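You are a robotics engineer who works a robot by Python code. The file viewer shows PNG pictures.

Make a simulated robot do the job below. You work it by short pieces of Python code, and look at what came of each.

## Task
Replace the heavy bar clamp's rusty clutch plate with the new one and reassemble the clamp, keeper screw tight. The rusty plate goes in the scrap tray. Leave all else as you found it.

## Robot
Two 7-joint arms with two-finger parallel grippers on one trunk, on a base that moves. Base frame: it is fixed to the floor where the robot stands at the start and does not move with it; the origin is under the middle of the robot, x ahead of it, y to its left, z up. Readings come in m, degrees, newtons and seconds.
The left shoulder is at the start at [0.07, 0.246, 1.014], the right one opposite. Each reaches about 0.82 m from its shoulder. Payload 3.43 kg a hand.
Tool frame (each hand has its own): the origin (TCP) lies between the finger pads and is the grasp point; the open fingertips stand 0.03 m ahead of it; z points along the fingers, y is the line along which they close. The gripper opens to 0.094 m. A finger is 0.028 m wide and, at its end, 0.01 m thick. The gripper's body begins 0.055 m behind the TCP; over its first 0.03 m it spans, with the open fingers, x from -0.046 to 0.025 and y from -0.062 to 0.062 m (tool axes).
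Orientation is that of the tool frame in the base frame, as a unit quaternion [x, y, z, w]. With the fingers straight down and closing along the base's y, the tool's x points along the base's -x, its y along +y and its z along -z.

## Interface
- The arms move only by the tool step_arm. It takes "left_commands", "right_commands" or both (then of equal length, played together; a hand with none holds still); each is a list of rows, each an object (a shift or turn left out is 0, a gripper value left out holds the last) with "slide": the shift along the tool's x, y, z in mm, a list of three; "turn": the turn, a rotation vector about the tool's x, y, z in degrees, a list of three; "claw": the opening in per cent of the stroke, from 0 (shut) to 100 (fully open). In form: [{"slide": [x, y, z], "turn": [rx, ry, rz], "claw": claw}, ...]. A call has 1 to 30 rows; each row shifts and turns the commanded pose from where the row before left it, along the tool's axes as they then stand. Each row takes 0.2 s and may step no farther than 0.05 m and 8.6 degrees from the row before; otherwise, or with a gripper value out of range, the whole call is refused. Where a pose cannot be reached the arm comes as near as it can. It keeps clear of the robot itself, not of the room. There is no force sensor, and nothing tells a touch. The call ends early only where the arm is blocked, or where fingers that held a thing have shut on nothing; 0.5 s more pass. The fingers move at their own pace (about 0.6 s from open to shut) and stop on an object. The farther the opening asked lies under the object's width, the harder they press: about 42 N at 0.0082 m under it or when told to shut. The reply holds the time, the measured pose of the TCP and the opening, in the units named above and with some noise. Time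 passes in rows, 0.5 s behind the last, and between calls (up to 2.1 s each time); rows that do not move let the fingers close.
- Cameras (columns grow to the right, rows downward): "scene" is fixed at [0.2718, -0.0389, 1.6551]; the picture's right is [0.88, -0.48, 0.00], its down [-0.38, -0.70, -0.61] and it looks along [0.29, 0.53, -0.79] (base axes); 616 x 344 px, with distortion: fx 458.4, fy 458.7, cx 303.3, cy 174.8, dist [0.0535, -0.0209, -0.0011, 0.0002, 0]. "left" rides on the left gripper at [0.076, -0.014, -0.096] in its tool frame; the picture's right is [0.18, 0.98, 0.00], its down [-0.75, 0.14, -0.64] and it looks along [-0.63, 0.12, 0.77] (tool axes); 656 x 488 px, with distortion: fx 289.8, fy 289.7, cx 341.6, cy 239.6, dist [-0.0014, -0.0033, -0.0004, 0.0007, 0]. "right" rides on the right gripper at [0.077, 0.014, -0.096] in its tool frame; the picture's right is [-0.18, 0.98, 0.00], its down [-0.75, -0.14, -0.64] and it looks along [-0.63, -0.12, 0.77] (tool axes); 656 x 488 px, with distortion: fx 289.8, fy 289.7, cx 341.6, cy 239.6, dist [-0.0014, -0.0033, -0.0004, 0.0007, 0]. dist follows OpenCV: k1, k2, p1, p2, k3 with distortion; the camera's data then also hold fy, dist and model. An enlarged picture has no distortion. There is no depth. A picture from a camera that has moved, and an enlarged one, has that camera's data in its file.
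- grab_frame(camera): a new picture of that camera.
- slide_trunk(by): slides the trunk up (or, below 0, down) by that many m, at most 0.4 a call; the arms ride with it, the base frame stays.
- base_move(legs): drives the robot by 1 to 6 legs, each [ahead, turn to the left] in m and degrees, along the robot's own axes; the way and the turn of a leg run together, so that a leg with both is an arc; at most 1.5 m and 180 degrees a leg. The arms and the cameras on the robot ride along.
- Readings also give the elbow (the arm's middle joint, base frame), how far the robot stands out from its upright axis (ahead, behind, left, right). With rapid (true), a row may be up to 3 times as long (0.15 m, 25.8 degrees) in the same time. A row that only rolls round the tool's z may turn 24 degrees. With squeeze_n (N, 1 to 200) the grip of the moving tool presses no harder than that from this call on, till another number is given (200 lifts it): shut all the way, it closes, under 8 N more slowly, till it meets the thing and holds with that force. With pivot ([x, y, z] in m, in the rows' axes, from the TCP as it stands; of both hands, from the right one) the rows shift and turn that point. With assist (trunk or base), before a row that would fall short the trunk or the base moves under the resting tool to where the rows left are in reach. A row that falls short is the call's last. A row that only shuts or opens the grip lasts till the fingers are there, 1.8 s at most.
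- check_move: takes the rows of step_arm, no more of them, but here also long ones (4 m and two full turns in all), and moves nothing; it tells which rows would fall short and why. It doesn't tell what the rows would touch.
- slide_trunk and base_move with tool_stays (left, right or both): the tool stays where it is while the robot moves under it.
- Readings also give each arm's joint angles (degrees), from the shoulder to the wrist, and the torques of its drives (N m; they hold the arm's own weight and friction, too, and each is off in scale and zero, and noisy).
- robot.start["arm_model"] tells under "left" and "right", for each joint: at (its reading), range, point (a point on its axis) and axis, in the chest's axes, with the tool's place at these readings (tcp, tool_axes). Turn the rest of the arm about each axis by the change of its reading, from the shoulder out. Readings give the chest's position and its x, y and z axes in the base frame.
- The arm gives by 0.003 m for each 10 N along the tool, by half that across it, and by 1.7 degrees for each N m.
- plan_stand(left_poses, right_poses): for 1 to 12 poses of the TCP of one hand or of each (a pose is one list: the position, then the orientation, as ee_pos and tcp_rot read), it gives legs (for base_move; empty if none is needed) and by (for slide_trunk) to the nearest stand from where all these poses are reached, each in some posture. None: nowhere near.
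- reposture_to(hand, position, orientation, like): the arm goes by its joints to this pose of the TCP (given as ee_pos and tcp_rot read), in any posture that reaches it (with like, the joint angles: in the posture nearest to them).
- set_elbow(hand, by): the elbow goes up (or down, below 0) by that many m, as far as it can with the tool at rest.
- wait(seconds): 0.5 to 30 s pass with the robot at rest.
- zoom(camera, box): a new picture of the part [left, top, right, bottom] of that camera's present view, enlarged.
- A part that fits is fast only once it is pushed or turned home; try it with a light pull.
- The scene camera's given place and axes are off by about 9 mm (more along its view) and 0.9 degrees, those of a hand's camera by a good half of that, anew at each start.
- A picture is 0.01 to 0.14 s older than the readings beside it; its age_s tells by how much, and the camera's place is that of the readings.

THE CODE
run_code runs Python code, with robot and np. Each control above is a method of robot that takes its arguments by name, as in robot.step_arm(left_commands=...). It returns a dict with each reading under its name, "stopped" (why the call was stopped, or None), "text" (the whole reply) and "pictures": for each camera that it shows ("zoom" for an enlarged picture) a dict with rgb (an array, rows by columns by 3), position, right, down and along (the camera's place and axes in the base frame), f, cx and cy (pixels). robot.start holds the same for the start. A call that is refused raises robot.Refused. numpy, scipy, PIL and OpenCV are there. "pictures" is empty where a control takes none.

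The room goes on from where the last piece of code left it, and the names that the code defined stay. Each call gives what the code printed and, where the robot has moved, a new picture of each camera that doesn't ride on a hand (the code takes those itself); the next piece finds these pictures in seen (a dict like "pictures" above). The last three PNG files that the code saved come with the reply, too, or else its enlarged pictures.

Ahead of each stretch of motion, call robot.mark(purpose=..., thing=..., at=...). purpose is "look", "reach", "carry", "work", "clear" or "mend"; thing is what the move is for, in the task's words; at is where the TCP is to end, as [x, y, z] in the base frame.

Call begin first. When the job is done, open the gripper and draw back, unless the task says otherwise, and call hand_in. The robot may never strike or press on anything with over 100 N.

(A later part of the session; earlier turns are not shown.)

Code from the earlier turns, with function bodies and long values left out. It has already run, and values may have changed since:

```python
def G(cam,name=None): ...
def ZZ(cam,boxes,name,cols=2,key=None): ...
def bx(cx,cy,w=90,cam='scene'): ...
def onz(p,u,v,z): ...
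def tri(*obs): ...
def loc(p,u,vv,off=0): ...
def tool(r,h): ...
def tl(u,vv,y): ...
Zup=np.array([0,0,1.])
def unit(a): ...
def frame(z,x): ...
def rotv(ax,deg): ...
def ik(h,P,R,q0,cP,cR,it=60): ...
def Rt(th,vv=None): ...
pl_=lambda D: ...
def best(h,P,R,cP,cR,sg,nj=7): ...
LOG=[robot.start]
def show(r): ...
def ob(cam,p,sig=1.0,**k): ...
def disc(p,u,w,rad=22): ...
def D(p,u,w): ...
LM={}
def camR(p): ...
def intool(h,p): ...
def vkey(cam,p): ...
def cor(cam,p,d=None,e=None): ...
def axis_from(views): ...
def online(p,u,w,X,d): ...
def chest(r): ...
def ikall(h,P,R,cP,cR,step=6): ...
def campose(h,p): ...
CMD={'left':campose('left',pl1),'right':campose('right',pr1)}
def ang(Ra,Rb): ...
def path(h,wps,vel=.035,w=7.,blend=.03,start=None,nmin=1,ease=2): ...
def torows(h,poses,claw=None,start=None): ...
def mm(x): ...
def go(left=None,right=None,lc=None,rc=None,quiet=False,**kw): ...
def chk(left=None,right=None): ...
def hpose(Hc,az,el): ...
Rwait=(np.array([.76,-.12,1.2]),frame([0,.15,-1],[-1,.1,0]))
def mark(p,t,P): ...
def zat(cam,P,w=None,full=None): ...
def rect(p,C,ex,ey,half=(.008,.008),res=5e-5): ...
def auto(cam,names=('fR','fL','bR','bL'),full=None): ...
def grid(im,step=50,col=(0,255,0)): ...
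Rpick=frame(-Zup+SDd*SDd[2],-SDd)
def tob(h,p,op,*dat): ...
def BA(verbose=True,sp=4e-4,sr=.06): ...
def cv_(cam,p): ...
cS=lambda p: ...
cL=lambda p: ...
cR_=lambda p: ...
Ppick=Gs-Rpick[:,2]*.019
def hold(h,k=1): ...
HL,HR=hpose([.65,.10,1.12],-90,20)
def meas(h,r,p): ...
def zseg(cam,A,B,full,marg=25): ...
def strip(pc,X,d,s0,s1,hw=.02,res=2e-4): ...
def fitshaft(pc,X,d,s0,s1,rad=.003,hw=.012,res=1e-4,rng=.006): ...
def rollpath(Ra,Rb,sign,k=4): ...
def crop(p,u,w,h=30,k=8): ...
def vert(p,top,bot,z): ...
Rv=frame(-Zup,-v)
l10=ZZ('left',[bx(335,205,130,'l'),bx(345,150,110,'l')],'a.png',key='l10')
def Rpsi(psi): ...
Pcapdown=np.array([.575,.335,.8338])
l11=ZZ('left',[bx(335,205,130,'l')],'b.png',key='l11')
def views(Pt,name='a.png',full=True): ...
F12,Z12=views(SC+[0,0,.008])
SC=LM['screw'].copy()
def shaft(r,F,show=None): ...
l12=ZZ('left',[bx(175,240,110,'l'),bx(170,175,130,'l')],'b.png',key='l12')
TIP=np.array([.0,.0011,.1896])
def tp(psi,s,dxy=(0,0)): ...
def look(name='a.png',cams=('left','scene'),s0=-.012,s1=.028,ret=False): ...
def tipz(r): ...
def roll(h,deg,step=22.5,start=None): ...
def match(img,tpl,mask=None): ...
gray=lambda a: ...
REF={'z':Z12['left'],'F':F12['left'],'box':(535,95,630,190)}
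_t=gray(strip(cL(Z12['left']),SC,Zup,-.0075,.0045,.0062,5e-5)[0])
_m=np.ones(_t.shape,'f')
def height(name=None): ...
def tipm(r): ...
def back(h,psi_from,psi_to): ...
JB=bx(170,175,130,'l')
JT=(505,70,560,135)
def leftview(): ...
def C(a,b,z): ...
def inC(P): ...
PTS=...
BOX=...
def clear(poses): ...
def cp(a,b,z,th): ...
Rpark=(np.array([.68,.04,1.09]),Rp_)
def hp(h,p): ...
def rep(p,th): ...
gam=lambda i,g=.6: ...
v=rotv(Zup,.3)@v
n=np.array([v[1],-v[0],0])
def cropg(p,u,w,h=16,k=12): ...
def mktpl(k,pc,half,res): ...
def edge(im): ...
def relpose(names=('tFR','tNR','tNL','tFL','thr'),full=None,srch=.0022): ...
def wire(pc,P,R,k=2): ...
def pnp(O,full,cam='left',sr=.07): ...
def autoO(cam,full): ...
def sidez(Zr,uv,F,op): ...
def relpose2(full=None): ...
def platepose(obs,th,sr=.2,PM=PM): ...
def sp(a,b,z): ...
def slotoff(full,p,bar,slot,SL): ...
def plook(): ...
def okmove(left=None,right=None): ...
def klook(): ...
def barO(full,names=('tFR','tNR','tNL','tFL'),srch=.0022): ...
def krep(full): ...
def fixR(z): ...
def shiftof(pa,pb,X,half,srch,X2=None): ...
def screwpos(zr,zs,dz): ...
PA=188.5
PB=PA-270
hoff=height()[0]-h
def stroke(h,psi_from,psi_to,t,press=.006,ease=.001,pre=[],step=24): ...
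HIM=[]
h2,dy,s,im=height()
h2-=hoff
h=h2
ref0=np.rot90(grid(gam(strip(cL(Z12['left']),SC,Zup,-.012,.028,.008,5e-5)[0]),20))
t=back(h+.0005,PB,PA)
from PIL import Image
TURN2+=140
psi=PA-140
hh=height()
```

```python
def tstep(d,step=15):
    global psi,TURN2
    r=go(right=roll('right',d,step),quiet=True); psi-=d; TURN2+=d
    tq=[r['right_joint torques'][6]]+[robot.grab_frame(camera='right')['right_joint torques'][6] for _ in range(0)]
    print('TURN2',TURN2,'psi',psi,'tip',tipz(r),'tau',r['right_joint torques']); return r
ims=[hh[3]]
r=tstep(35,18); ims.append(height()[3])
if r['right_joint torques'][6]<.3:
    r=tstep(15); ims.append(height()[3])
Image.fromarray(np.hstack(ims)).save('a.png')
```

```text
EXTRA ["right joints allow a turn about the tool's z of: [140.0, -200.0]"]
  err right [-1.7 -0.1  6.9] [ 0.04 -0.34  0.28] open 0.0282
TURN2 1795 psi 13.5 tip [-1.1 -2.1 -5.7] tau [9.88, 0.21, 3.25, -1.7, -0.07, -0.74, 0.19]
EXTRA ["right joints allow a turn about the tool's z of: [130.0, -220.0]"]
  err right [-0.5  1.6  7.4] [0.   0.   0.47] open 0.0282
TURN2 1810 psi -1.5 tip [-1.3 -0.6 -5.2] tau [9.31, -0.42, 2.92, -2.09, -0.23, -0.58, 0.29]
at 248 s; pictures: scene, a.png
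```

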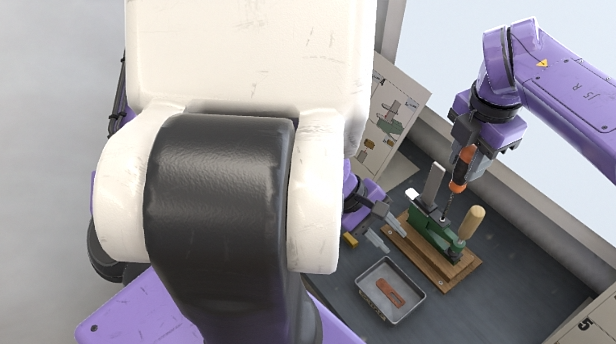

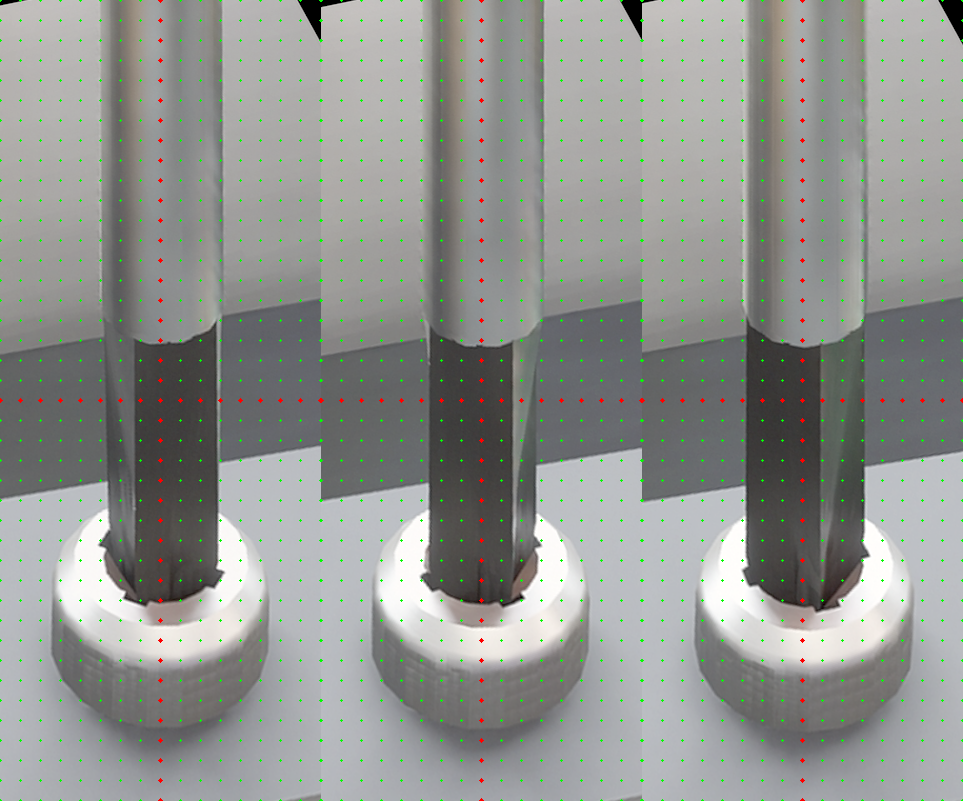

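```python
ims=ims[-1:]
r=tstep(12); ims.append(height()[3])
Image.fromarray(np.hstack(ims)).save('a.png')
print([robot.grab_frame(camera='right').get('right_joint torques') for _ in range(2)])
```

```text
EXTRA ["right joints allow a turn about the tool's z of: [120.0, -230.0]"]
  err right [-0.6  1.5  7.4] [-0.01 -0.11  0.53] open 0.0282
TURN2 1822 psi -13.5 tip [-1.3 -0.7 -5.2] tau [10.29, -0.16, 2.92, -2.5, -0.2, -0.59, 0.45]
[None, None]
at 249 s; pictures: scene, a.png
```

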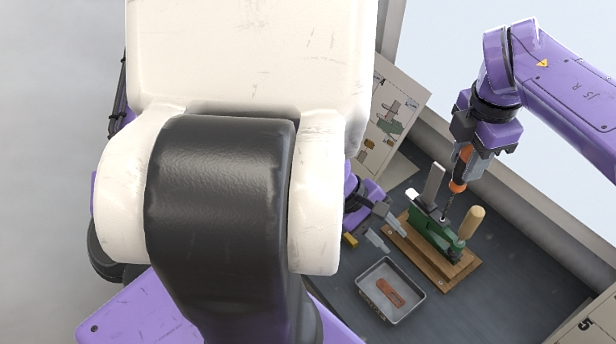

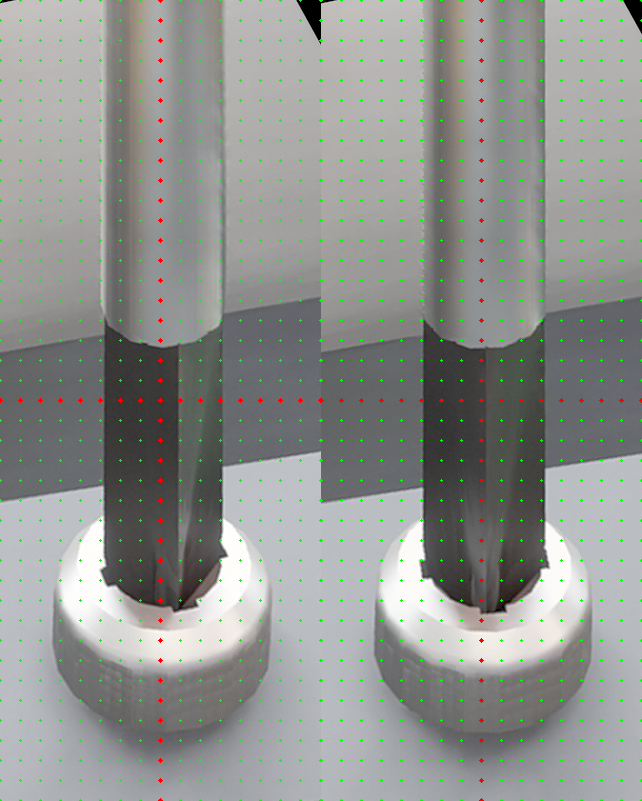

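```python
ims=ims[-1:]
P,R=CMD['right']; a=(P+[0,0,-.0015],R@rotv(Zup,5))
r=go(right=[a]+roll('right',10,15,a),quiet=True); psi-=15; TURN2+=15
print('TURN2',TURN2,'psi',psi,'tip',tipz(r),'tau',r['right_joint torques'])
ims.append(height()[3])
Image.fromarray(np.hstack(ims)).save('a.png')
```

```text
EXTRA ["right joints allow a turn about the tool's z of: [100.0, -250.0]"]
  err right [-1.4  0.9  9.9] [ 0.08 -0.14  1.21] open 0.0282
TURN2 1837 psi -28.5 tip [-2.3 -0.9 -4.2] tau [9.45, 0.39, 2.22, -1.45, -0.2, -0.61, 0.61]
at 250 s; pictures: scene, a.png
```

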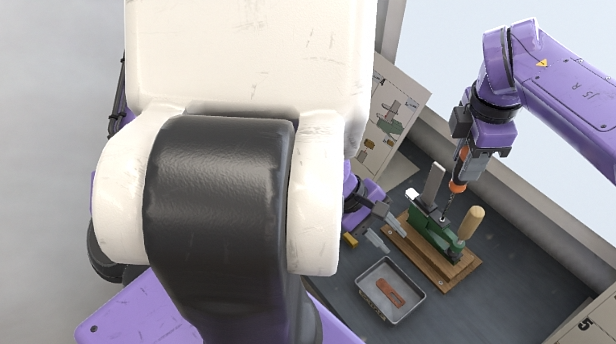

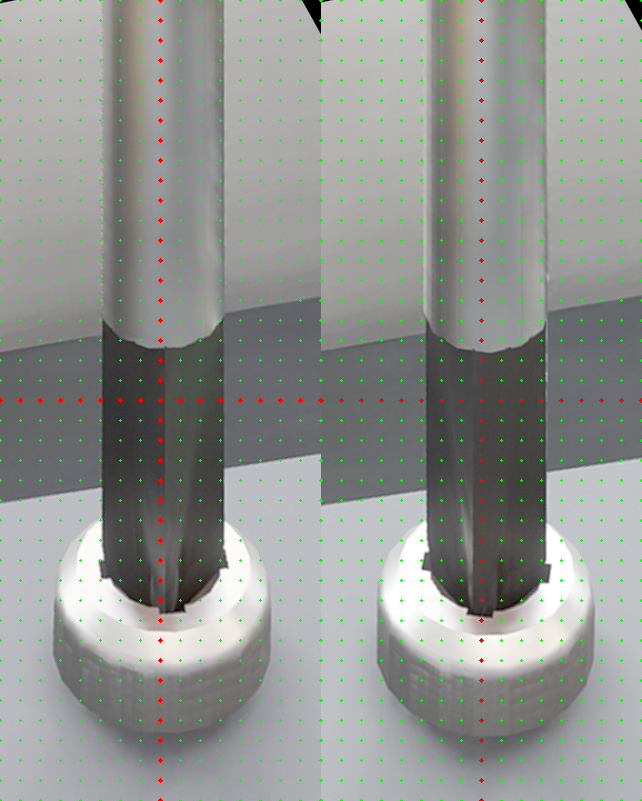

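```python
print(REF.keys())
im0=strip(cL(REF['z']),SC,Zup,-.012,.028,.008,5e-5)[0]
o=np.rot90(grid((255*(im0/255.)**.6).astype(np.uint8),20))
Image.fromarray(np.hstack([o,ims[-1]])).save('a.png')
print(len(LOG))
for r_ in LOG:
    if 'right_joint torques' in r_ and abs(tipz(r_)[2])<12 and abs(tipz(r_)[0])<8:
        P,R=tool(r_,'right'); print(r_.get('time'), tipz(r_), round(np.degrees(np.arctan2(R[1,0],R[0,0])),1), r_['right_joint torques'][6])
```

```text
dict_keys(['z', 'F', 'box'])
90
None [-0.8  0.7  9.3] -94.8 0.14
None [-0.9  1.1 -3.6] -80.5 0.13
None [-0.5  0.8 -2.9] -35.5 0.09
None [ 0.3 -0.5 -5.7] 39.5 0.08
None [ 0.4  0.7 -4.8] -170.8 0.07
None [2.6 1.5 2.6] -80.3 0.05
None [-0.4  0.5 -4. ] -170.8 0.07
None [0.4 1.2 2.9] -80.5 0.13
None [-0.3  1.  -2.9] -170.5 0.07
None [1.7 0.5 3.9] -80.0 0.12
None [ 1.8  0.8 -2.2] -170.4 0.08
None [1.  0.4 5. ] -80.0 0.15
None [ 1.3  2.3 -1. ] -170.6 0.07
None [1.3 0.8 5.8] -79.9 0.12
None [-1.   0.8 -1.2] -170.4 0.05
None [0.3 0.7 5.7] -80.0 0.13
None [-0.8  1.4 -1.2] -170.6 0.06
None [2.1 1.4 7.6] -80.2 0.12
None [ 1.4  1.6 -0. ] -170.2 0.13
None [-0.5  1.1 11.6] -160.5 0.15
None [-1.4  1.6 -0.1] -81.1 0.15
None [-0.9  1.6  6.9] -171.5 0.08
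None [-1.1 -0.8 -2.6] -81.1 0.16
None [0.7 1.8 6.3] -171.5 0.07
None [-1.2  0.9 -1.8] -81.2 0.15
None [-0.6  0.5  5.4] -171.5 0.07
None [-1.4 -0.6 -3. ] -80.9 0.16
None [-1.   2.3  6.1] -171.6 0.08
None [-2.2  0.5 -3.9] -81.2 0.11
None [-1.3  2.2  2.3] -171.6 0.06
None [-1.4  1.3 -3.8] -81.4 0.14
None [-0.7 -0.2  3.3] -171.5 0.08
None [-0.2 -0.7 -4.7] 48.8 0.16
None [-1.1 -2.1 -5.7] 13.8 0.19
None [-1.3 -0.6 -5.2] -1.0 0.29
None [-1.3 -0.7 -5.2] -13.0 0.45
None [-2.3 -0.9 -4.2] -27.3 0.61
at 250 s; pictures: a.png
```

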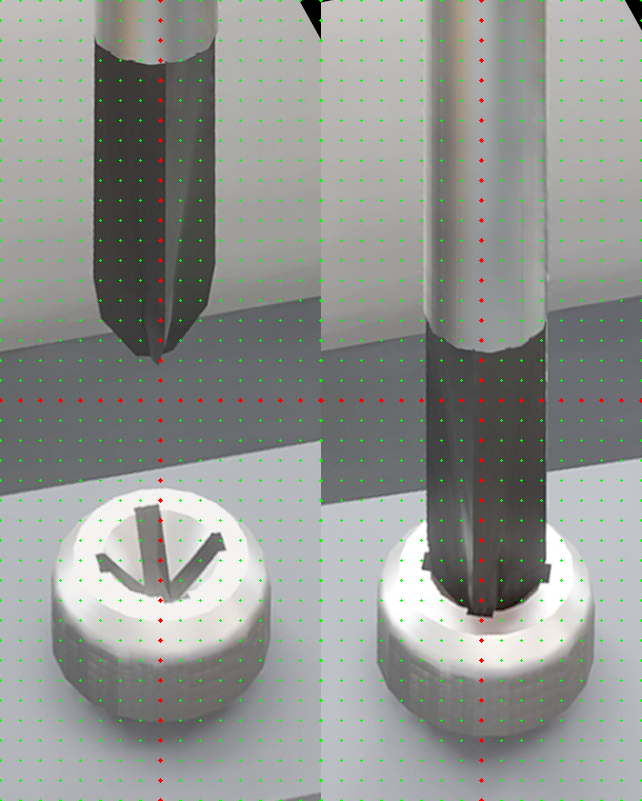

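```python
ims=ims[-1:]
r=tstep(12,6); ims.append(height()[3])
Image.fromarray(np.hstack(ims)).save('a.png')
```

```text
EXTRA ["right joints allow a turn about the tool's z of: [90.0, -260.0]"]
  err right [-0.8  0.5  9.5] [ 0.18 -0.19  1.49] open 0.0282
TURN2 1849 psi -40.5 tip [-1.7 -0.8 -4.6] tau [9.28, 0.21, 2.18, -1.52, -0.08, -0.49, 0.75]
at 251 s; pictures: scene, a.png
```

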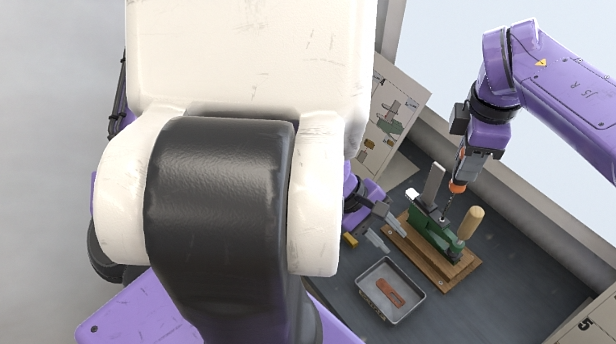

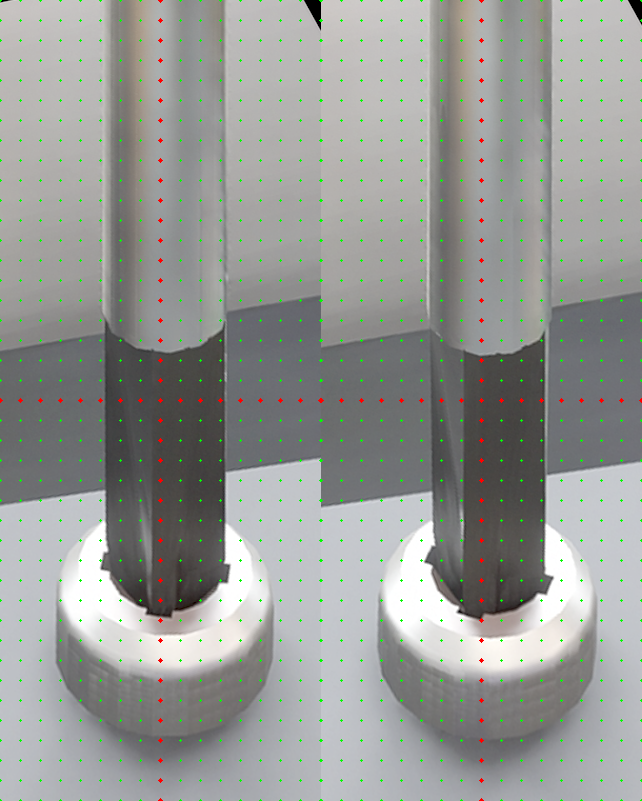

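```python
x,y,s=match(gray(im0),_t,_m); print('ref raw h',(x-90)*5e-5,s)
j=robot.zoom(camera='left',box=JB)['pictures']['zoom']
a=l12[1]['rgb'].copy(); x0,y0,x1,y1=JT
import cv2
cv2.rectangle(a,(x0,y0),(x1,y1),(255,0,0),1)
Image.fromarray(np.hstack([a,j['rgb']])).save('a.png')
G('left','b.png');
```

```text
ref raw h 0.00028850403 0.9997230768203735
at 251 s; pictures: a.png, b.png
```

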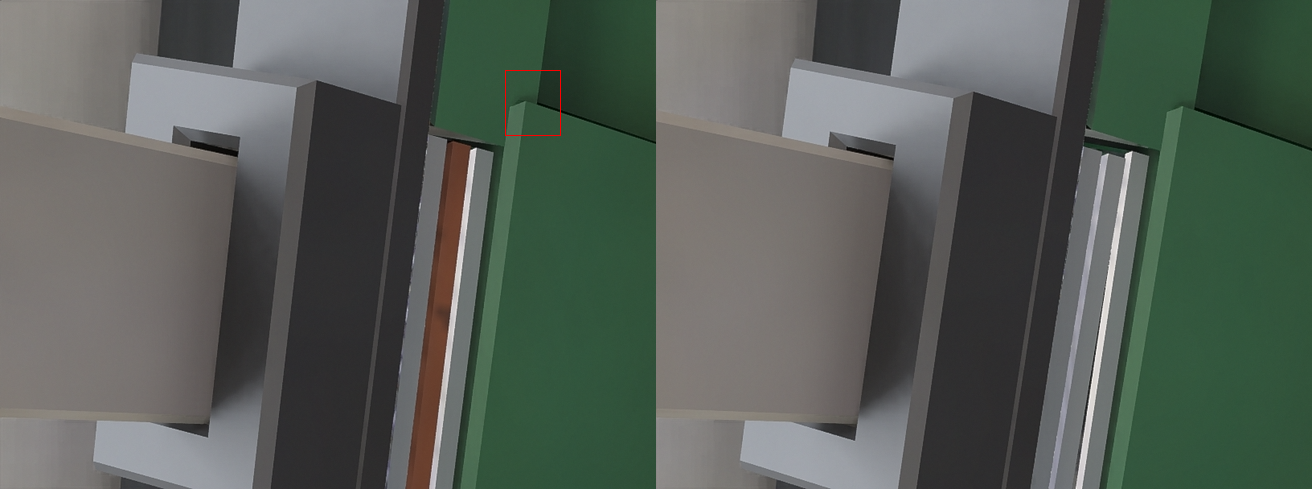

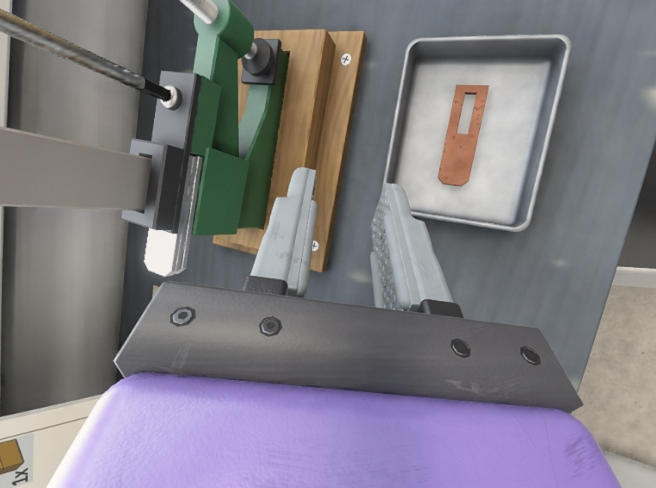

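```python
np.set_printoptions(precision=4,suppress=True)
print('n,v',n,v); print('HL',HL); print('HR',HR); print('Rpark',Rpark); print('Rwait',Rwait); print('Rv',Rv); print('Rpick',Rpick,Ppick)
print('CMD',CMD)
print('tip at HR',HR[0]+HR[1]@TIP)
print(r['text'])
```

```text
n,v [0.9876 0.1567 0.    ] [-0.1567  0.9876  0.    ]
HL (array([0.65  , 0.1164, 1.126 ]), array([[-0.    ,  1.    ,  0.    ],
       [ 0.342 ,  0.    , -0.9397],
       [-0.9397,  0.    , -0.342 ]]))
HR (array([0.65  , 0.0839, 1.1642]), array([[-1.    , -0.    , -0.    ],
       [-0.    ,  0.9397,  0.342 ],
       [-0.    ,  0.342 , -0.9397]]))
Rpark (array([0.68, 0.04, 1.09]), array([[-0.9959, -0.0904,  0.    ],
       [-0.082 ,  0.9035,  0.4206],
       [-0.038 ,  0.4189, -0.9073]]))
Rwait (array([ 0.76, -0.12,  1.2 ]), array([[-0.9951,  0.0984,  0.    ],
       [ 0.0973,  0.9841,  0.1483],
       [ 0.0146,  0.1476, -0.9889]]))
Rv [[ 0.1511 -0.9885 -0.    ]
 [-0.9885 -0.1511 -0.    ]
 [ 0.      0.     -1.    ]]
Rpick [[-0.8772 -0.4757  0.0644]
 [-0.4745  0.8796  0.0348]
 [-0.0732  0.     -0.9973]] [0.7065 0.0818 0.8352]
CMD {'left': (array([0.6104, 0.2788, 0.8958]), array([[-0.0886, -0.8921,  0.443 ],
       [-0.8696, -0.1476, -0.4712],
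       [ 0.4857, -0.427 , -0.7628]])), 'right': (array([0.7118, 0.2443, 1.0881]), array([[ 0.7604, -0.6494,  0.    ],
       [-0.6494, -0.7604,  0.    ],
       [ 0.    ,  0.    , -1.    ]]))}
tip at HR [0.65   0.1498 0.9864]
t: 250.7
left_ee_pos: [0.6092, 0.2787, 0.8975]
left_tcp_rot: [0.675, -0.653, 0.344, 0.017]
left_opening: 0.033
left_joint angles: [128.1, 37.1, 20.1, 127.9, -25.4, 4.9, 77.6]
left_joint torques: [12.38, -2.12, 5.81, -0.38, -0.04, 0.3, 0.05]
left_elbow: [0.3767, 0.5156, 1.3014]
right_ee_pos: [0.711, 0.2448, 1.0976]
right_tcp_rot: [0.943, -0.334, 0.001, -0.002]
right_opening: 0.0282
right_joint angles: [129.8, -2.4, 54.9, 73.0, 114.2, 89.3, 86.3]
right_joint torques: [9.28, 0.21, 2.18, -1.52, -0.08, -0.49, 0.75]
right_elbow: [0.6009, -0.0672, 1.3509]
right joints allow a turn about the tool's z of: [90.0, -260.0]
trunk travel left (down, up): [-0.759, 0.081]
robot x, y, heading: [0.2438, 0.0349, 18.3]
stands out: [0.56, 0.272, 0.488, 0.311]
chest position: [0.2458, 0.0382, 1.1786]
chest axes: [[0.9494, 0.3141, 0.002], [-0.3141, 0.9494, 0.0003], [-0.0018, -0.0009, 1.0]]
at 251 s; pictures: none, as the robot has not moved
```

```python
print(BOX); print({k:(p.min(0),p.max(0)) for k,p in PTS.items()})
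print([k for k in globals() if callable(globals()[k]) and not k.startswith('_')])
am=robot.start['arm_model']['left']; print(am)
for r_ in LOG[:30]:
    print(r_['t'],r_['left_ee_pos'],r_['left_joint angles'],r_['left_opening'],'|',r_['right_ee_pos'],r_['right_joint angles'],r_['right_opening'])
```

```text
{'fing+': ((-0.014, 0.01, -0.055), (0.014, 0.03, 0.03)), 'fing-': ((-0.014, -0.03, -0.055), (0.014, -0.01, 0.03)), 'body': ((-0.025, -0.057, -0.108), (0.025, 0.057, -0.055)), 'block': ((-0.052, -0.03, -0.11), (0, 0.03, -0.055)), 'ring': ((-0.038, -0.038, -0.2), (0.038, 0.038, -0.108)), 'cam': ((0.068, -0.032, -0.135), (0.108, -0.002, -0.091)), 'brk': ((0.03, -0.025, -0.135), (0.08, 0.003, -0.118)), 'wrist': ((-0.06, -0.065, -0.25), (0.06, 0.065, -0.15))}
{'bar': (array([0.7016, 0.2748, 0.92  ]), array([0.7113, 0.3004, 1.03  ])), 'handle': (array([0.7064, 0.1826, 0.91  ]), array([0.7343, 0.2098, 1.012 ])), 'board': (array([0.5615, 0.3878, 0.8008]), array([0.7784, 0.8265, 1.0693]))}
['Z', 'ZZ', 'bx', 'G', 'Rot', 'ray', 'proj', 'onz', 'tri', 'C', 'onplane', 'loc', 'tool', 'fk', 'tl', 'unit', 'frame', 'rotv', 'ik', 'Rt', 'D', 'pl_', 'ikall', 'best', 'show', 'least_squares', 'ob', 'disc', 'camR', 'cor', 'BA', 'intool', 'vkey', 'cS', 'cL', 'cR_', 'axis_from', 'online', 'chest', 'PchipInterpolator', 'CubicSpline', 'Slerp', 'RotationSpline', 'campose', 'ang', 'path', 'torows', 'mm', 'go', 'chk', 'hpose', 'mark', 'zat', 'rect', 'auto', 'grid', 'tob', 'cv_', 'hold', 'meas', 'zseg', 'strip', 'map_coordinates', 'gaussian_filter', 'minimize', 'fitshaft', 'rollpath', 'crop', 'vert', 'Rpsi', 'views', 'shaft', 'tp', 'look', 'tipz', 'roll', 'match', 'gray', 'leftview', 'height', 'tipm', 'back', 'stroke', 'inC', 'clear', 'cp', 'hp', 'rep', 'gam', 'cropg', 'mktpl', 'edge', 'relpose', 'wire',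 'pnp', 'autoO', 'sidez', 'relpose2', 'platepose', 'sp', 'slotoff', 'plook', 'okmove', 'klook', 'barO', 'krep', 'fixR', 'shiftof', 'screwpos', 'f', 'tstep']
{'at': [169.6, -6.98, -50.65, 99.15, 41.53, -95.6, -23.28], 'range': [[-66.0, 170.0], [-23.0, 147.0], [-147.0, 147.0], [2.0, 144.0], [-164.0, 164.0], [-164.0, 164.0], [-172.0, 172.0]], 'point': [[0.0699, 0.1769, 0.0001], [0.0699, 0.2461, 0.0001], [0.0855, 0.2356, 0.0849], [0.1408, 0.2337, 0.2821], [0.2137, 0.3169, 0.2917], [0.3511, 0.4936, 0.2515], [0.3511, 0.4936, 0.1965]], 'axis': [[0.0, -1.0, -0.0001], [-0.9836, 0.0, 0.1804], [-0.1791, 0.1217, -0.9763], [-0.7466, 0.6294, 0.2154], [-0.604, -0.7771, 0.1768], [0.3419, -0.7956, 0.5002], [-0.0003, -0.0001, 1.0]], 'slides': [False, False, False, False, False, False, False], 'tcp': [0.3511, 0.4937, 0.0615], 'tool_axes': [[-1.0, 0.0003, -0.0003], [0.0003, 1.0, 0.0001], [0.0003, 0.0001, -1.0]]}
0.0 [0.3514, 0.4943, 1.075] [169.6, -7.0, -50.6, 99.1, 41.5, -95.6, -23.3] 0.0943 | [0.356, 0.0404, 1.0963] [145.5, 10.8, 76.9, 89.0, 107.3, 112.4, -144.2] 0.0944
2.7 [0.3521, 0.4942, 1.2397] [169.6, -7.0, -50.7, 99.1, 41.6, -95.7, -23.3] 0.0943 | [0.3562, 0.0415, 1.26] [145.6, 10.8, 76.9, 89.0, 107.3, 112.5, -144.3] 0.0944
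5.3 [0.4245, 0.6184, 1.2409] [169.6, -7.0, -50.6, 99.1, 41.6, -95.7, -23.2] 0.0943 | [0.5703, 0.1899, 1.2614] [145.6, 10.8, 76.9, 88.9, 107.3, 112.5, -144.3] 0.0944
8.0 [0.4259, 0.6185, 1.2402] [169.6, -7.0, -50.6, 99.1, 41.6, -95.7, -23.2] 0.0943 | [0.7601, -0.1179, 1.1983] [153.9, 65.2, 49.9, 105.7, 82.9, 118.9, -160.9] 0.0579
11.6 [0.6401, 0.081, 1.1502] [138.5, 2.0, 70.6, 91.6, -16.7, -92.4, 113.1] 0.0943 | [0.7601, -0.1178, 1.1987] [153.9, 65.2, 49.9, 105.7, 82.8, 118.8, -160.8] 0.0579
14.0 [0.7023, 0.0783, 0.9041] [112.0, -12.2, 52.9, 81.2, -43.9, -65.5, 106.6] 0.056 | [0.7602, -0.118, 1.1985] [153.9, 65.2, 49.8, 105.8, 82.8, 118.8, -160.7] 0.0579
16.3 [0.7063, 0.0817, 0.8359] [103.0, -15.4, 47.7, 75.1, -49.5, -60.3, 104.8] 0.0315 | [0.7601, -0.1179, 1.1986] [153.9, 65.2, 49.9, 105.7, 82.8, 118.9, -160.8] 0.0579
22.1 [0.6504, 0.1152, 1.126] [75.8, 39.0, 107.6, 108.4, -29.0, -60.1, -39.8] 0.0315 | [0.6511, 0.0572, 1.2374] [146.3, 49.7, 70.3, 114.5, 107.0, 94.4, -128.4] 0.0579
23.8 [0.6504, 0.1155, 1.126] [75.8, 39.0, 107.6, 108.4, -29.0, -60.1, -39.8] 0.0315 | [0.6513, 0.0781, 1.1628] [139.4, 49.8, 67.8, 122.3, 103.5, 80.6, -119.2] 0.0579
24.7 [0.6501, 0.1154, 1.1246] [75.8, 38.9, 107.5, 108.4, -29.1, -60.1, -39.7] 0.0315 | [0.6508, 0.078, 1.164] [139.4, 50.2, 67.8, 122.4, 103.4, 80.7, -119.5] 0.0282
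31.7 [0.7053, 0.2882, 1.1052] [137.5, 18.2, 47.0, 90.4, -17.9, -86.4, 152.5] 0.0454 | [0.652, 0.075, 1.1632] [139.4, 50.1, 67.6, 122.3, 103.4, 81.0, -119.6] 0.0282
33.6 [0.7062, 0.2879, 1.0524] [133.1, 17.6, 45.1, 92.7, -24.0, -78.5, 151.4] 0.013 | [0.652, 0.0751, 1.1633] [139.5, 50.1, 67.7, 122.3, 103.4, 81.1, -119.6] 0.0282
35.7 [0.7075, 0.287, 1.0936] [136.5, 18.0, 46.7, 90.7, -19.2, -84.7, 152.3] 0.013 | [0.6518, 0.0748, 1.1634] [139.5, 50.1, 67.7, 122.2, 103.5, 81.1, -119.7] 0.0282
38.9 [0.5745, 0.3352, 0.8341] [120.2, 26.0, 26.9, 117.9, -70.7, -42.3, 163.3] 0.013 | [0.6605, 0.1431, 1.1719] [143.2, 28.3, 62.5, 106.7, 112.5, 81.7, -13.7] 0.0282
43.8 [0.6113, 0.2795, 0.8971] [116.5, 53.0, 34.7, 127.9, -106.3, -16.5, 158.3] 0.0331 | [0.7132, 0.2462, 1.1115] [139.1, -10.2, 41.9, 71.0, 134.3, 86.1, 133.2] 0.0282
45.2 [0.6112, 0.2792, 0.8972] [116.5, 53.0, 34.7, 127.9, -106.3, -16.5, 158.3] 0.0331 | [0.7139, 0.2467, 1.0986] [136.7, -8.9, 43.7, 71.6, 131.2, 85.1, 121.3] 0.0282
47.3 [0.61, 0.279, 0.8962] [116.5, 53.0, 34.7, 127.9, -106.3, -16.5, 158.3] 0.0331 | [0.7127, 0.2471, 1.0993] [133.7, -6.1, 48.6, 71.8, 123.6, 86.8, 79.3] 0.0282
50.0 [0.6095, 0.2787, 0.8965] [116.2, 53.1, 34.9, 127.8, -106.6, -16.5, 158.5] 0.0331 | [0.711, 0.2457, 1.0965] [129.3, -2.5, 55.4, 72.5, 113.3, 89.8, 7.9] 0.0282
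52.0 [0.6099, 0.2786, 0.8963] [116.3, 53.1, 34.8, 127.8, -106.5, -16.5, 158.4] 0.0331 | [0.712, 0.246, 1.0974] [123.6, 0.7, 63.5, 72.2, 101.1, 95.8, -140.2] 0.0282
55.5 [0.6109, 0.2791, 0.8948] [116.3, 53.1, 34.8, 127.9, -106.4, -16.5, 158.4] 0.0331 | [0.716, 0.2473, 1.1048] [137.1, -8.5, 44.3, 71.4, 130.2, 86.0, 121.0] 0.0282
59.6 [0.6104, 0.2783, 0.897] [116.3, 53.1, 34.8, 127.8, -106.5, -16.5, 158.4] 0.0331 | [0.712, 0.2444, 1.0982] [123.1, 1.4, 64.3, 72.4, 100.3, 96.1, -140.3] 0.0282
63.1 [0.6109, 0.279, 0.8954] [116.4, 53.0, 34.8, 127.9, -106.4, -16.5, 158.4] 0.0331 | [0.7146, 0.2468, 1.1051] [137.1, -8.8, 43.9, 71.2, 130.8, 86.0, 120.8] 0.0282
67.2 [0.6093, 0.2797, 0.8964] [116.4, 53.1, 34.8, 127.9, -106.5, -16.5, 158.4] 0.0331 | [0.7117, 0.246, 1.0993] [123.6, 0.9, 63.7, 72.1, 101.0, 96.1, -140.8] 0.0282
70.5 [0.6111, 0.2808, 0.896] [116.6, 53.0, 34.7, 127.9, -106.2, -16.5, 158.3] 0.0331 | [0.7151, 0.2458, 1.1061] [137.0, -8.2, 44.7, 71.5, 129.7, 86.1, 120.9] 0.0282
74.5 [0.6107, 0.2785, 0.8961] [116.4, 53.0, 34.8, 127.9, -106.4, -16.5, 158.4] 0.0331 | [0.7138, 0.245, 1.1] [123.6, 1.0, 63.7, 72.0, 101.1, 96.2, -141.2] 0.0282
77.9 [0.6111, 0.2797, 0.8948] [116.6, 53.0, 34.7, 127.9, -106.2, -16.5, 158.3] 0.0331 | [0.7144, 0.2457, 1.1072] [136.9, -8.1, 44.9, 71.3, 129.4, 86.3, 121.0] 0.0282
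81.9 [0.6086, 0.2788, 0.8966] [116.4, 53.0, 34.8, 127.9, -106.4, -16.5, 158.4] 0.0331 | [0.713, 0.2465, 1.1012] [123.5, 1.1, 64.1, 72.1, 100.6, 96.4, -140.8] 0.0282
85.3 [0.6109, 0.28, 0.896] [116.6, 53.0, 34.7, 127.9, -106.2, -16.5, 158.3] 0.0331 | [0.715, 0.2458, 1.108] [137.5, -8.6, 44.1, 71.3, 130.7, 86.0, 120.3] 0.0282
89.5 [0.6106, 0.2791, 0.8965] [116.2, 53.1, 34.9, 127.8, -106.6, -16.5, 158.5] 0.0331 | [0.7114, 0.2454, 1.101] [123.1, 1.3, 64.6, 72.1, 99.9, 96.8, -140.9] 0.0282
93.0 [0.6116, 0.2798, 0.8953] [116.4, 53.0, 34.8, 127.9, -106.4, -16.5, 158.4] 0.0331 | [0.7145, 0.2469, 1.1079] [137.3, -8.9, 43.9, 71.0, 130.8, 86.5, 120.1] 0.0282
at 251 s; pictures: none, as the robot has not moved
```

```python
last=None
for r_ in LOG[30:]:
    q=np.array(r_['left_joint angles'])
    if last is None or np.abs(q-last).max()>3: print(r_['t'],r_['left_ee_pos'],r_['left_joint angles'],r_['left_opening'],r_['left_elbow'])
    last=q
Pcd=np.array(Pcapdown)
L=path('left',[(Pcd+[0,0,.05],Rv)],vel=.025,w=5)
print(clear(L)); okmove(left=L)
```

```text
97.0 [0.6096, 0.2785, 0.8968] [116.4, 53.0, 34.8, 127.9, -106.5, -16.5, 158.4] 0.0331 [0.3354, 0.5602, 1.2418]
109.4 [0.702, 0.3109, 0.9595] [115.5, 36.8, 47.9, 94.9, -25.0, -58.5, 125.4] 0.0331 [0.4049, 0.5137, 1.2663]
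118.6 [0.5395, 0.5558, 0.862] [118.0, 73.7, 31.6, 92.4, -30.5, -71.4, 96.5] 0.022 [0.2419, 0.5833, 1.2025]
123.7 [0.7005, 0.3255, 0.9418] [117.4, 31.4, 45.1, 95.0, -35.2, -60.9, 136.9] 0.0281 [0.422, 0.4939, 1.2762]
129.0 [0.6994, 0.3276, 0.9361] [121.2, 22.6, 40.2, 95.1, -39.6, -63.1, 146.2] 0.0249 [0.4398, 0.4633, 1.3057]
134.2 [0.7008, 0.3267, 1.0725] [135.0, 25.1, 44.9, 93.9, -23.6, -81.8, 148.4] 0.019 [0.4023, 0.4596, 1.3573]
137.8 [0.5209, 0.4596, 0.8508] [130.1, 62.6, 18.4, 121.2, -73.2, -57.9, 142.0] 0.019 [0.2762, 0.5783, 1.2482]
141.3 [0.6999, 0.3292, 0.9332] [118.9, 24.5, 43.0, 94.8, -41.9, -65.5, 148.1] 0.026 [0.4395, 0.469, 1.2921]
146.3 [0.6998, 0.326, 1.073] [133.1, 26.7, 47.7, 93.8, -25.4, -84.0, 150.7] 0.0186 [0.3987, 0.4681, 1.3481]
149.9 [0.5789, 0.2293, 0.8347] [128.1, -6.9, 24.2, 117.0, -40.6, -18.7, 150.0] 0.0186 [0.4791, 0.3251, 1.3348]
154.2 [0.4766, 0.5436, 0.8526] [147.2, 48.4, -12.8, 117.2, -53.0, -36.1, 108.0] 0.0267 [0.2868, 0.5429, 1.3189]
159.7 [0.6996, 0.3262, 1.063] [145.1, 10.1, 26.5, 94.1, -4.8, -69.0, 129.9] 0.019 [0.4013, 0.391, 1.3982]
164.4 [0.7002, 0.3269, 0.9302] [130.4, 6.7, 22.8, 94.7, -15.6, -49.6, 126.1] 0.019 [0.4563, 0.3931, 1.3479]
168.0 [0.5203, 0.4609, 0.8552] [138.0, 27.5, -2.9, 121.5, -41.4, -23.7, 111.5] 0.026 [0.3769, 0.4824, 1.3523]
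172.8 [0.6997, 0.3282, 1.0654] [146.2, 8.5, 24.5, 94.2, -2.3, -68.3, 127.5] 0.019 [0.4039, 0.3842, 1.403]
177.4 [0.6999, 0.3266, 0.9348] [131.6, 5.0, 21.5, 94.7, -12.4, -49.4, 123.6] 0.019 [0.4554, 0.3828, 1.3499]
181.4 [0.5386, 0.5562, 0.8687] [131.8, 59.9, 6.8, 92.2, -11.1, -63.3, 81.2] 0.0316 [0.2795, 0.5733, 1.2584]
183.0 [0.5405, 0.5546, 0.8497] [126.5, 59.2, 9.3, 90.3, -10.5, -61.2, 78.7] 0.0223 [0.2921, 0.5746, 1.2467]
188.0 [0.7038, 0.3082, 1.0657] [140.2, 23.5, 29.1, 94.8, 8.2, -64.2, 114.0] 0.0223 [0.3879, 0.4517, 1.3694]
192.1 [0.7026, 0.3063, 0.95] [126.6, 22.1, 27.6, 94.7, 2.1, -49.2, 103.8] 0.0223 [0.4289, 0.4575, 1.3186]
198.8 [0.6113, 0.2796, 0.8955] [128.1, 37.1, 20.1, 127.9, -25.4, 4.9, 77.6] 0.033 [0.376, 0.5175, 1.3015]
{'bar': (0.0549, 'wrist', 10), 'handle': (0.0844, 'fing-', 0), 'board': (0.059, 'fing-', 10)}
11 every row is in reach
at 251 s; pictures: scene
```

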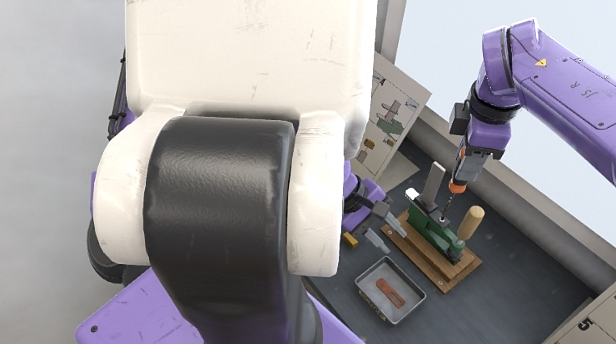

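```python
mark('clear','keeper screw',tp(psi+4,.03)[0])
ps=[tp(psi+4,-.010),tp(psi+5,-.003),tp(psi+5,.005),tp(psi+5,.017),tp(psi+8,.03,(-.002,0))]
r=go(right=ps,quiet=True); psi+=8
hh=height(); print(hh[:3])
Image.fromarray(np.hstack([o,hh[3]])).save('a.png')
j=robot.zoom(camera='left',box=JB)['pictures']['zoom']
Image.fromarray(np.hstack([l12[1]['rgb'],j['rgb']])).save('b.png')
zz=ZZ('left',[bx(180,170,300,'l'),bx(165,245,110,'l')],'c.png')
```

```text
EXTRA ["right joints allow a turn about the tool's z of: [100.0, -250.0]"]
  err right [-0.3  2.7  1. ] [-0.14 -0.08 -0.02] open 0.0282
(np.float32(-6.1170955e-05), np.float32(0.0002173212), 0.9871792793273926)
at 252 s; pictures: scene, a.png, b.png, c.png
```

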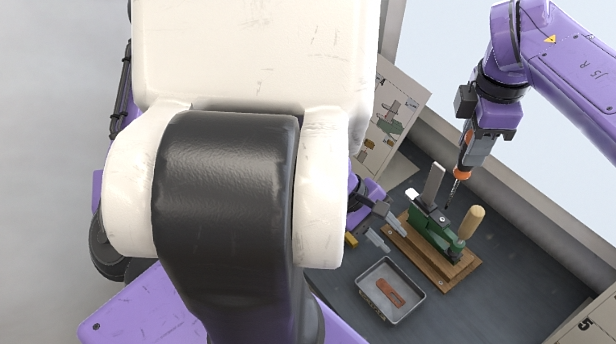

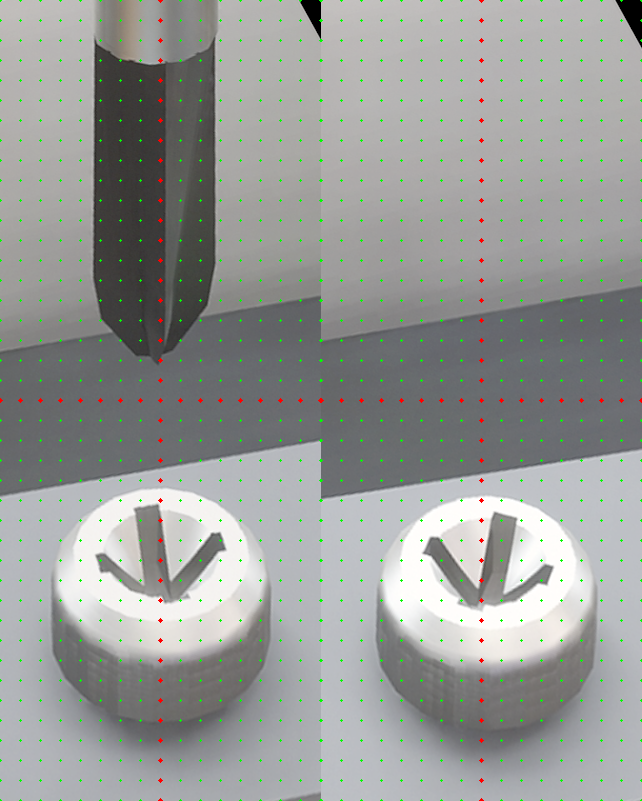

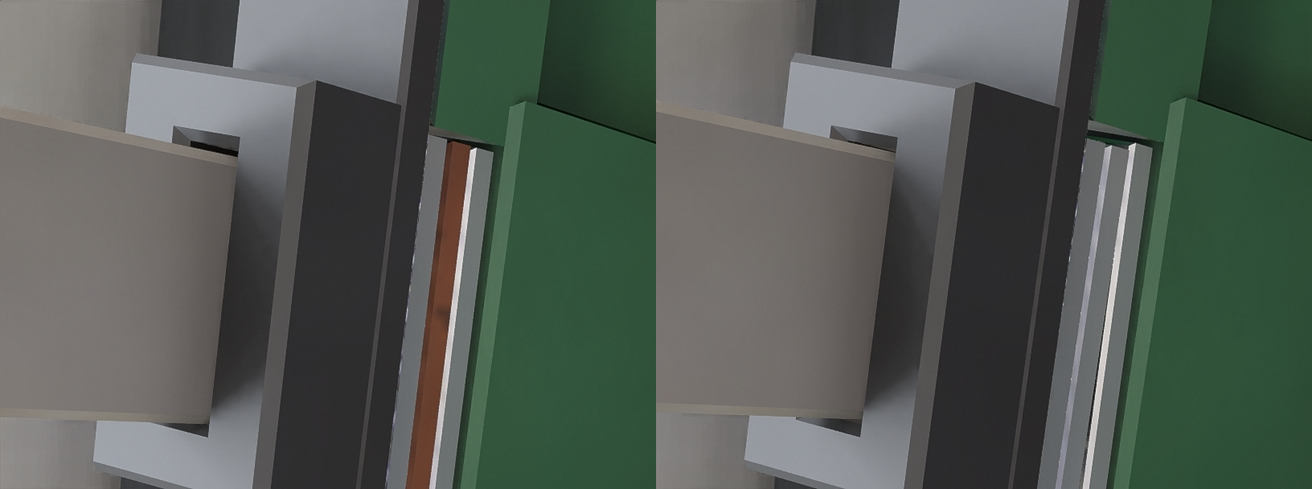

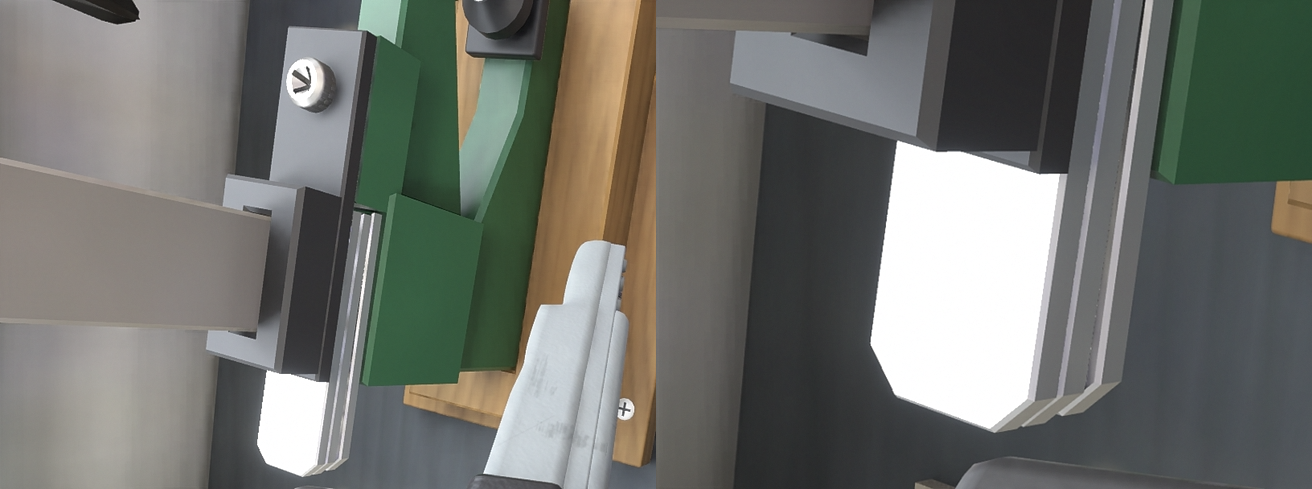

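```python
P0,R0=CMD['right']
HR2=(np.array([0.651,0.076,1.1635]),HR[1])
Rm=HR2[1]@rotv(Zup,120)
Rs=rollpath(R0,Rm,-1,4)
tips=[np.array([.692,.237,.962]),np.array([.674,.21,.975]),np.array([.661,.177,.982])]
wps=[(tt-RR@TIP,RR) for tt,RR in zip(tips,Rs[:3])]+[(HR2[0],Rm)]
Rr=path('right',wps,vel=.03,w=8,blend=.02)
Rr+=roll('right',-120,24,Rr[-1])
# shaft clearance to handle
hd=PTS['handle']; dm=9
for P,R in Rr:
    for s in np.linspace(0,1,30):
        q=P+R@(TIP*s); dm=min(dm,np.linalg.norm(hd-q,axis=1).min())
print(len(Rr),dm, ang(Rr[-1][1],HR[1]))
L=path('left',[(Pcd+[0,0,.04],Rv)],vel=.02,w=3.5)
if okmove(left=L,right=Rr):
    mark('reach','end cap of the bar clamp',Pcd)
    r=go(left=L,right=Rr,lc=mm(42))
    F=G('left','a.png'); zc=zat('left',Pcd-[0,0,.024],w=130,full=F); Image.fromarray(np.hstack([l10[1]['rgb'],zc['rgb']])).save('b.png')
```

```text
19 0.02914582071555636 6.9716689825001275e-15
19 every row is in reach
t 256.6 stopped None chest [0.2455, 0.0378, 1.1778]
left [0.576, 0.3361, 0.8732] [0.76, -0.65, 0.0, -0.001] open 0.0422 
   q [138.2, -5.0, 9.7, 121.0, -4.5, -19.9, 105.1] tau [13.41, 1.59, 0.53, -2.53, 0.03, 0.02, 0.03] elb [0.4501, 0.3324, 1.3751]
right [0.652, 0.0784, 1.1622] [0.001, 0.985, 0.174, -0.002] open 0.0282 
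   q [134.4, 50.2, 72.6, 121.3, 99.9, 84.7, -119.3] tau [11.72, -3.39, 8.21, -4.27, -0.19, -0.68, 0.08] elb [0.6026, -0.3182, 1.3171]
EXTRA ["left joints allow a turn about the tool's z of: [340.0, -80.0]", "right joints allow a turn about the tool's z of: [310.0, -50.0]"]
  err left [ 1.   1.1 -0.6] [ 0.09 -0.07  0.23] open 0.0422
  err right [ 1.   2.4 -1.3] [ 0.04  0.25 -0.07] open 0.0282
at 257 s; pictures: scene, a.png, b.png
```

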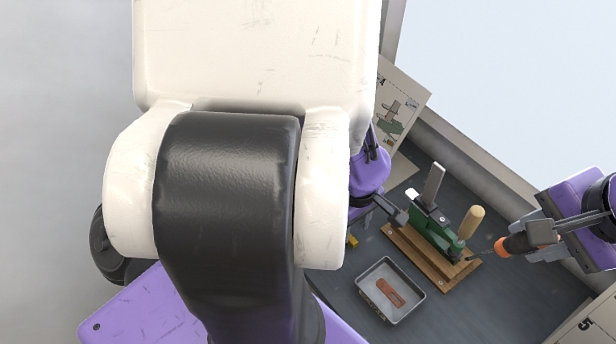

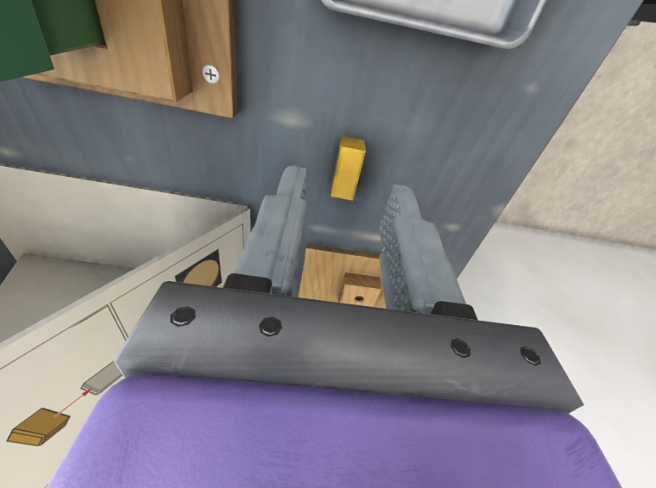

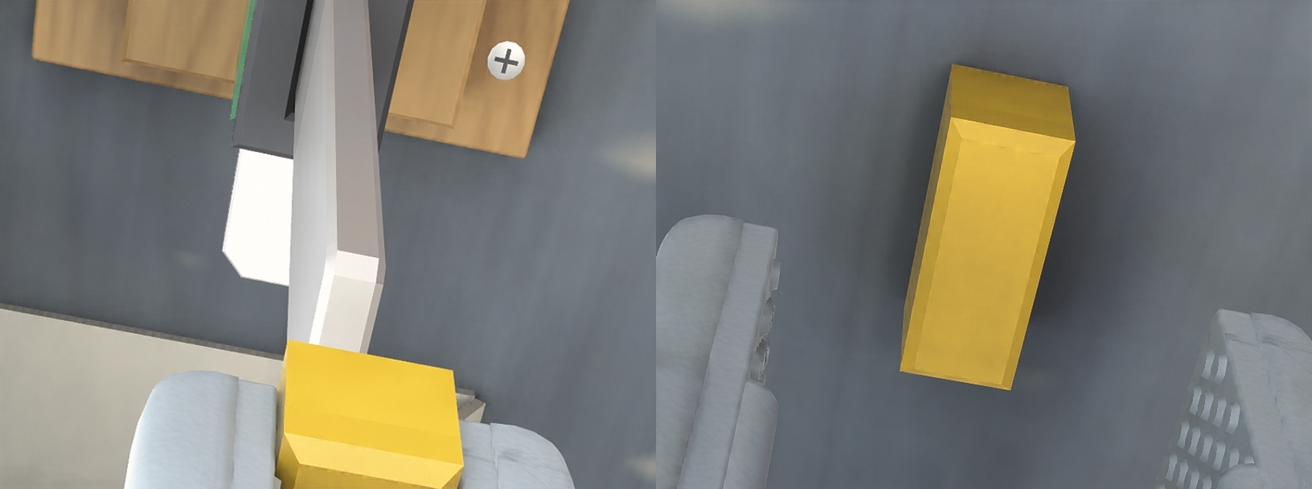

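```python
print({k:np.round(v_,4) for k,v_ in LM.items() if k[0] in 'tc'})
pc=cL(zc)
zt=0.8+(LM['cNR'][2]-LM['cbNR'][2])
Q=np.array([onz(pc,u,w_,zt) if onz.__code__.co_argcount==4 else onz(pc,(u,w_),zt) for u,w_ in [(288,118),(419,141),(355,390),(244,371)]])
B=np.array([onz(pc,u,w_,.8) if onz.__code__.co_argcount==4 else onz(pc,(u,w_),.8) for u,w_ in [(296,65),(412,86)]])
Pm,Rm_=campose('left',zc)
print(zt,Q,Q.mean(0)); print(B); print('in tool',(Q-Pm)@Rm_,(B-Pm)@Rm_,(Q.mean(0)-Pm)@Rm_,Pm)
```

```text
{'tip': array([0.5875, 0.0172, 0.8052]), 'cFR': array([0.7156, 0.2725, 1.0345]), 'cNL': array([0.6967, 0.303 , 1.0348]), 'cNR': array([0.7016, 0.2703, 1.0349]), 'cbFR': array([0.7155, 0.2726, 1.0188]), 'cbNL': array([0.6967, 0.3032, 1.0191]), 'cbNR': array([0.7016, 0.2703, 1.0191]), 'tFL': array([0.7063, 0.299 , 1.0307]), 'tFR': array([0.7097, 0.2778, 1.0308]), 'tNL': array([0.7021, 0.2982, 1.0308]), 'tNR': array([0.7055, 0.2771, 1.0308]), 'thr': array([0.7127, 0.2457, 0.9057])}
0.8158239758941095 [[0.5857 0.3194 0.8158]
 [0.5711 0.3169 0.8158]
 [0.5658 0.3497 0.8158]
 [0.5799 0.3519 0.8158]] [0.5756 0.3345 0.8158]
[[0.585  0.3191 0.8   ]
 [0.571  0.3167 0.8   ]]
in tool [[ 0.0163 -0.0066  0.0571]
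 [ 0.0166  0.0083  0.0571]
 [-0.0167  0.0084  0.0571]
 [-0.0167 -0.0058  0.0571]] [[ 0.0165 -0.0058  0.0729]
 [ 0.0167  0.0084  0.0729]] [-0.0002  0.0011  0.0571] [0.5767 0.3345 0.8729]
at 257 s; pictures: none, as the robot has not moved
```

```python
Pg=Pcd-.001*n+[0,0,.0004]
L=path('left',[(Pg,Rv)],vel=.015)
L+=[L[-1]]
r=go(left=L,lc={len(L)-1:0})
z1=robot.zoom(camera='left',box=[float(x) for x in bx(335,205,130,'l')])['pictures']['zoom']
Image.fromarray(np.hstack([l11[0]['rgb'],z1['rgb']])).save('a.png')
```

```text
t 258.5 stopped None chest [0.2455, 0.0377, 1.1778]
left [0.5742, 0.3365, 0.8337] [0.76, -0.65, -0.001, 0.0] open 0.013 
   q [130.7, -6.7, 8.2, 118.0, -5.4, -14.5, 103.4] tau [13.9, 1.38, 0.46, -1.84, -0.04, 0.12, 0.02] elb [0.4746, 0.3356, 1.3429]
right [0.6519, 0.0782, 1.1623] [0.001, 0.985, 0.175, -0.002] open 0.0282 
   q [134.4, 50.3, 72.6, 121.4, 99.9, 84.6, -119.2] tau [12.19, -3.68, 8.0, -4.47, -0.12, -0.63, 0.12] elb [0.6026, -0.3182, 1.3171]
EXTRA ["left joints allow a turn about the tool's z of: [340.0, -100.0]"]
  err left [ 0.2  1.7 -0.5] [0.07 0.09 0.23] open 0.013
at 259 s; pictures: scene, a.png
```

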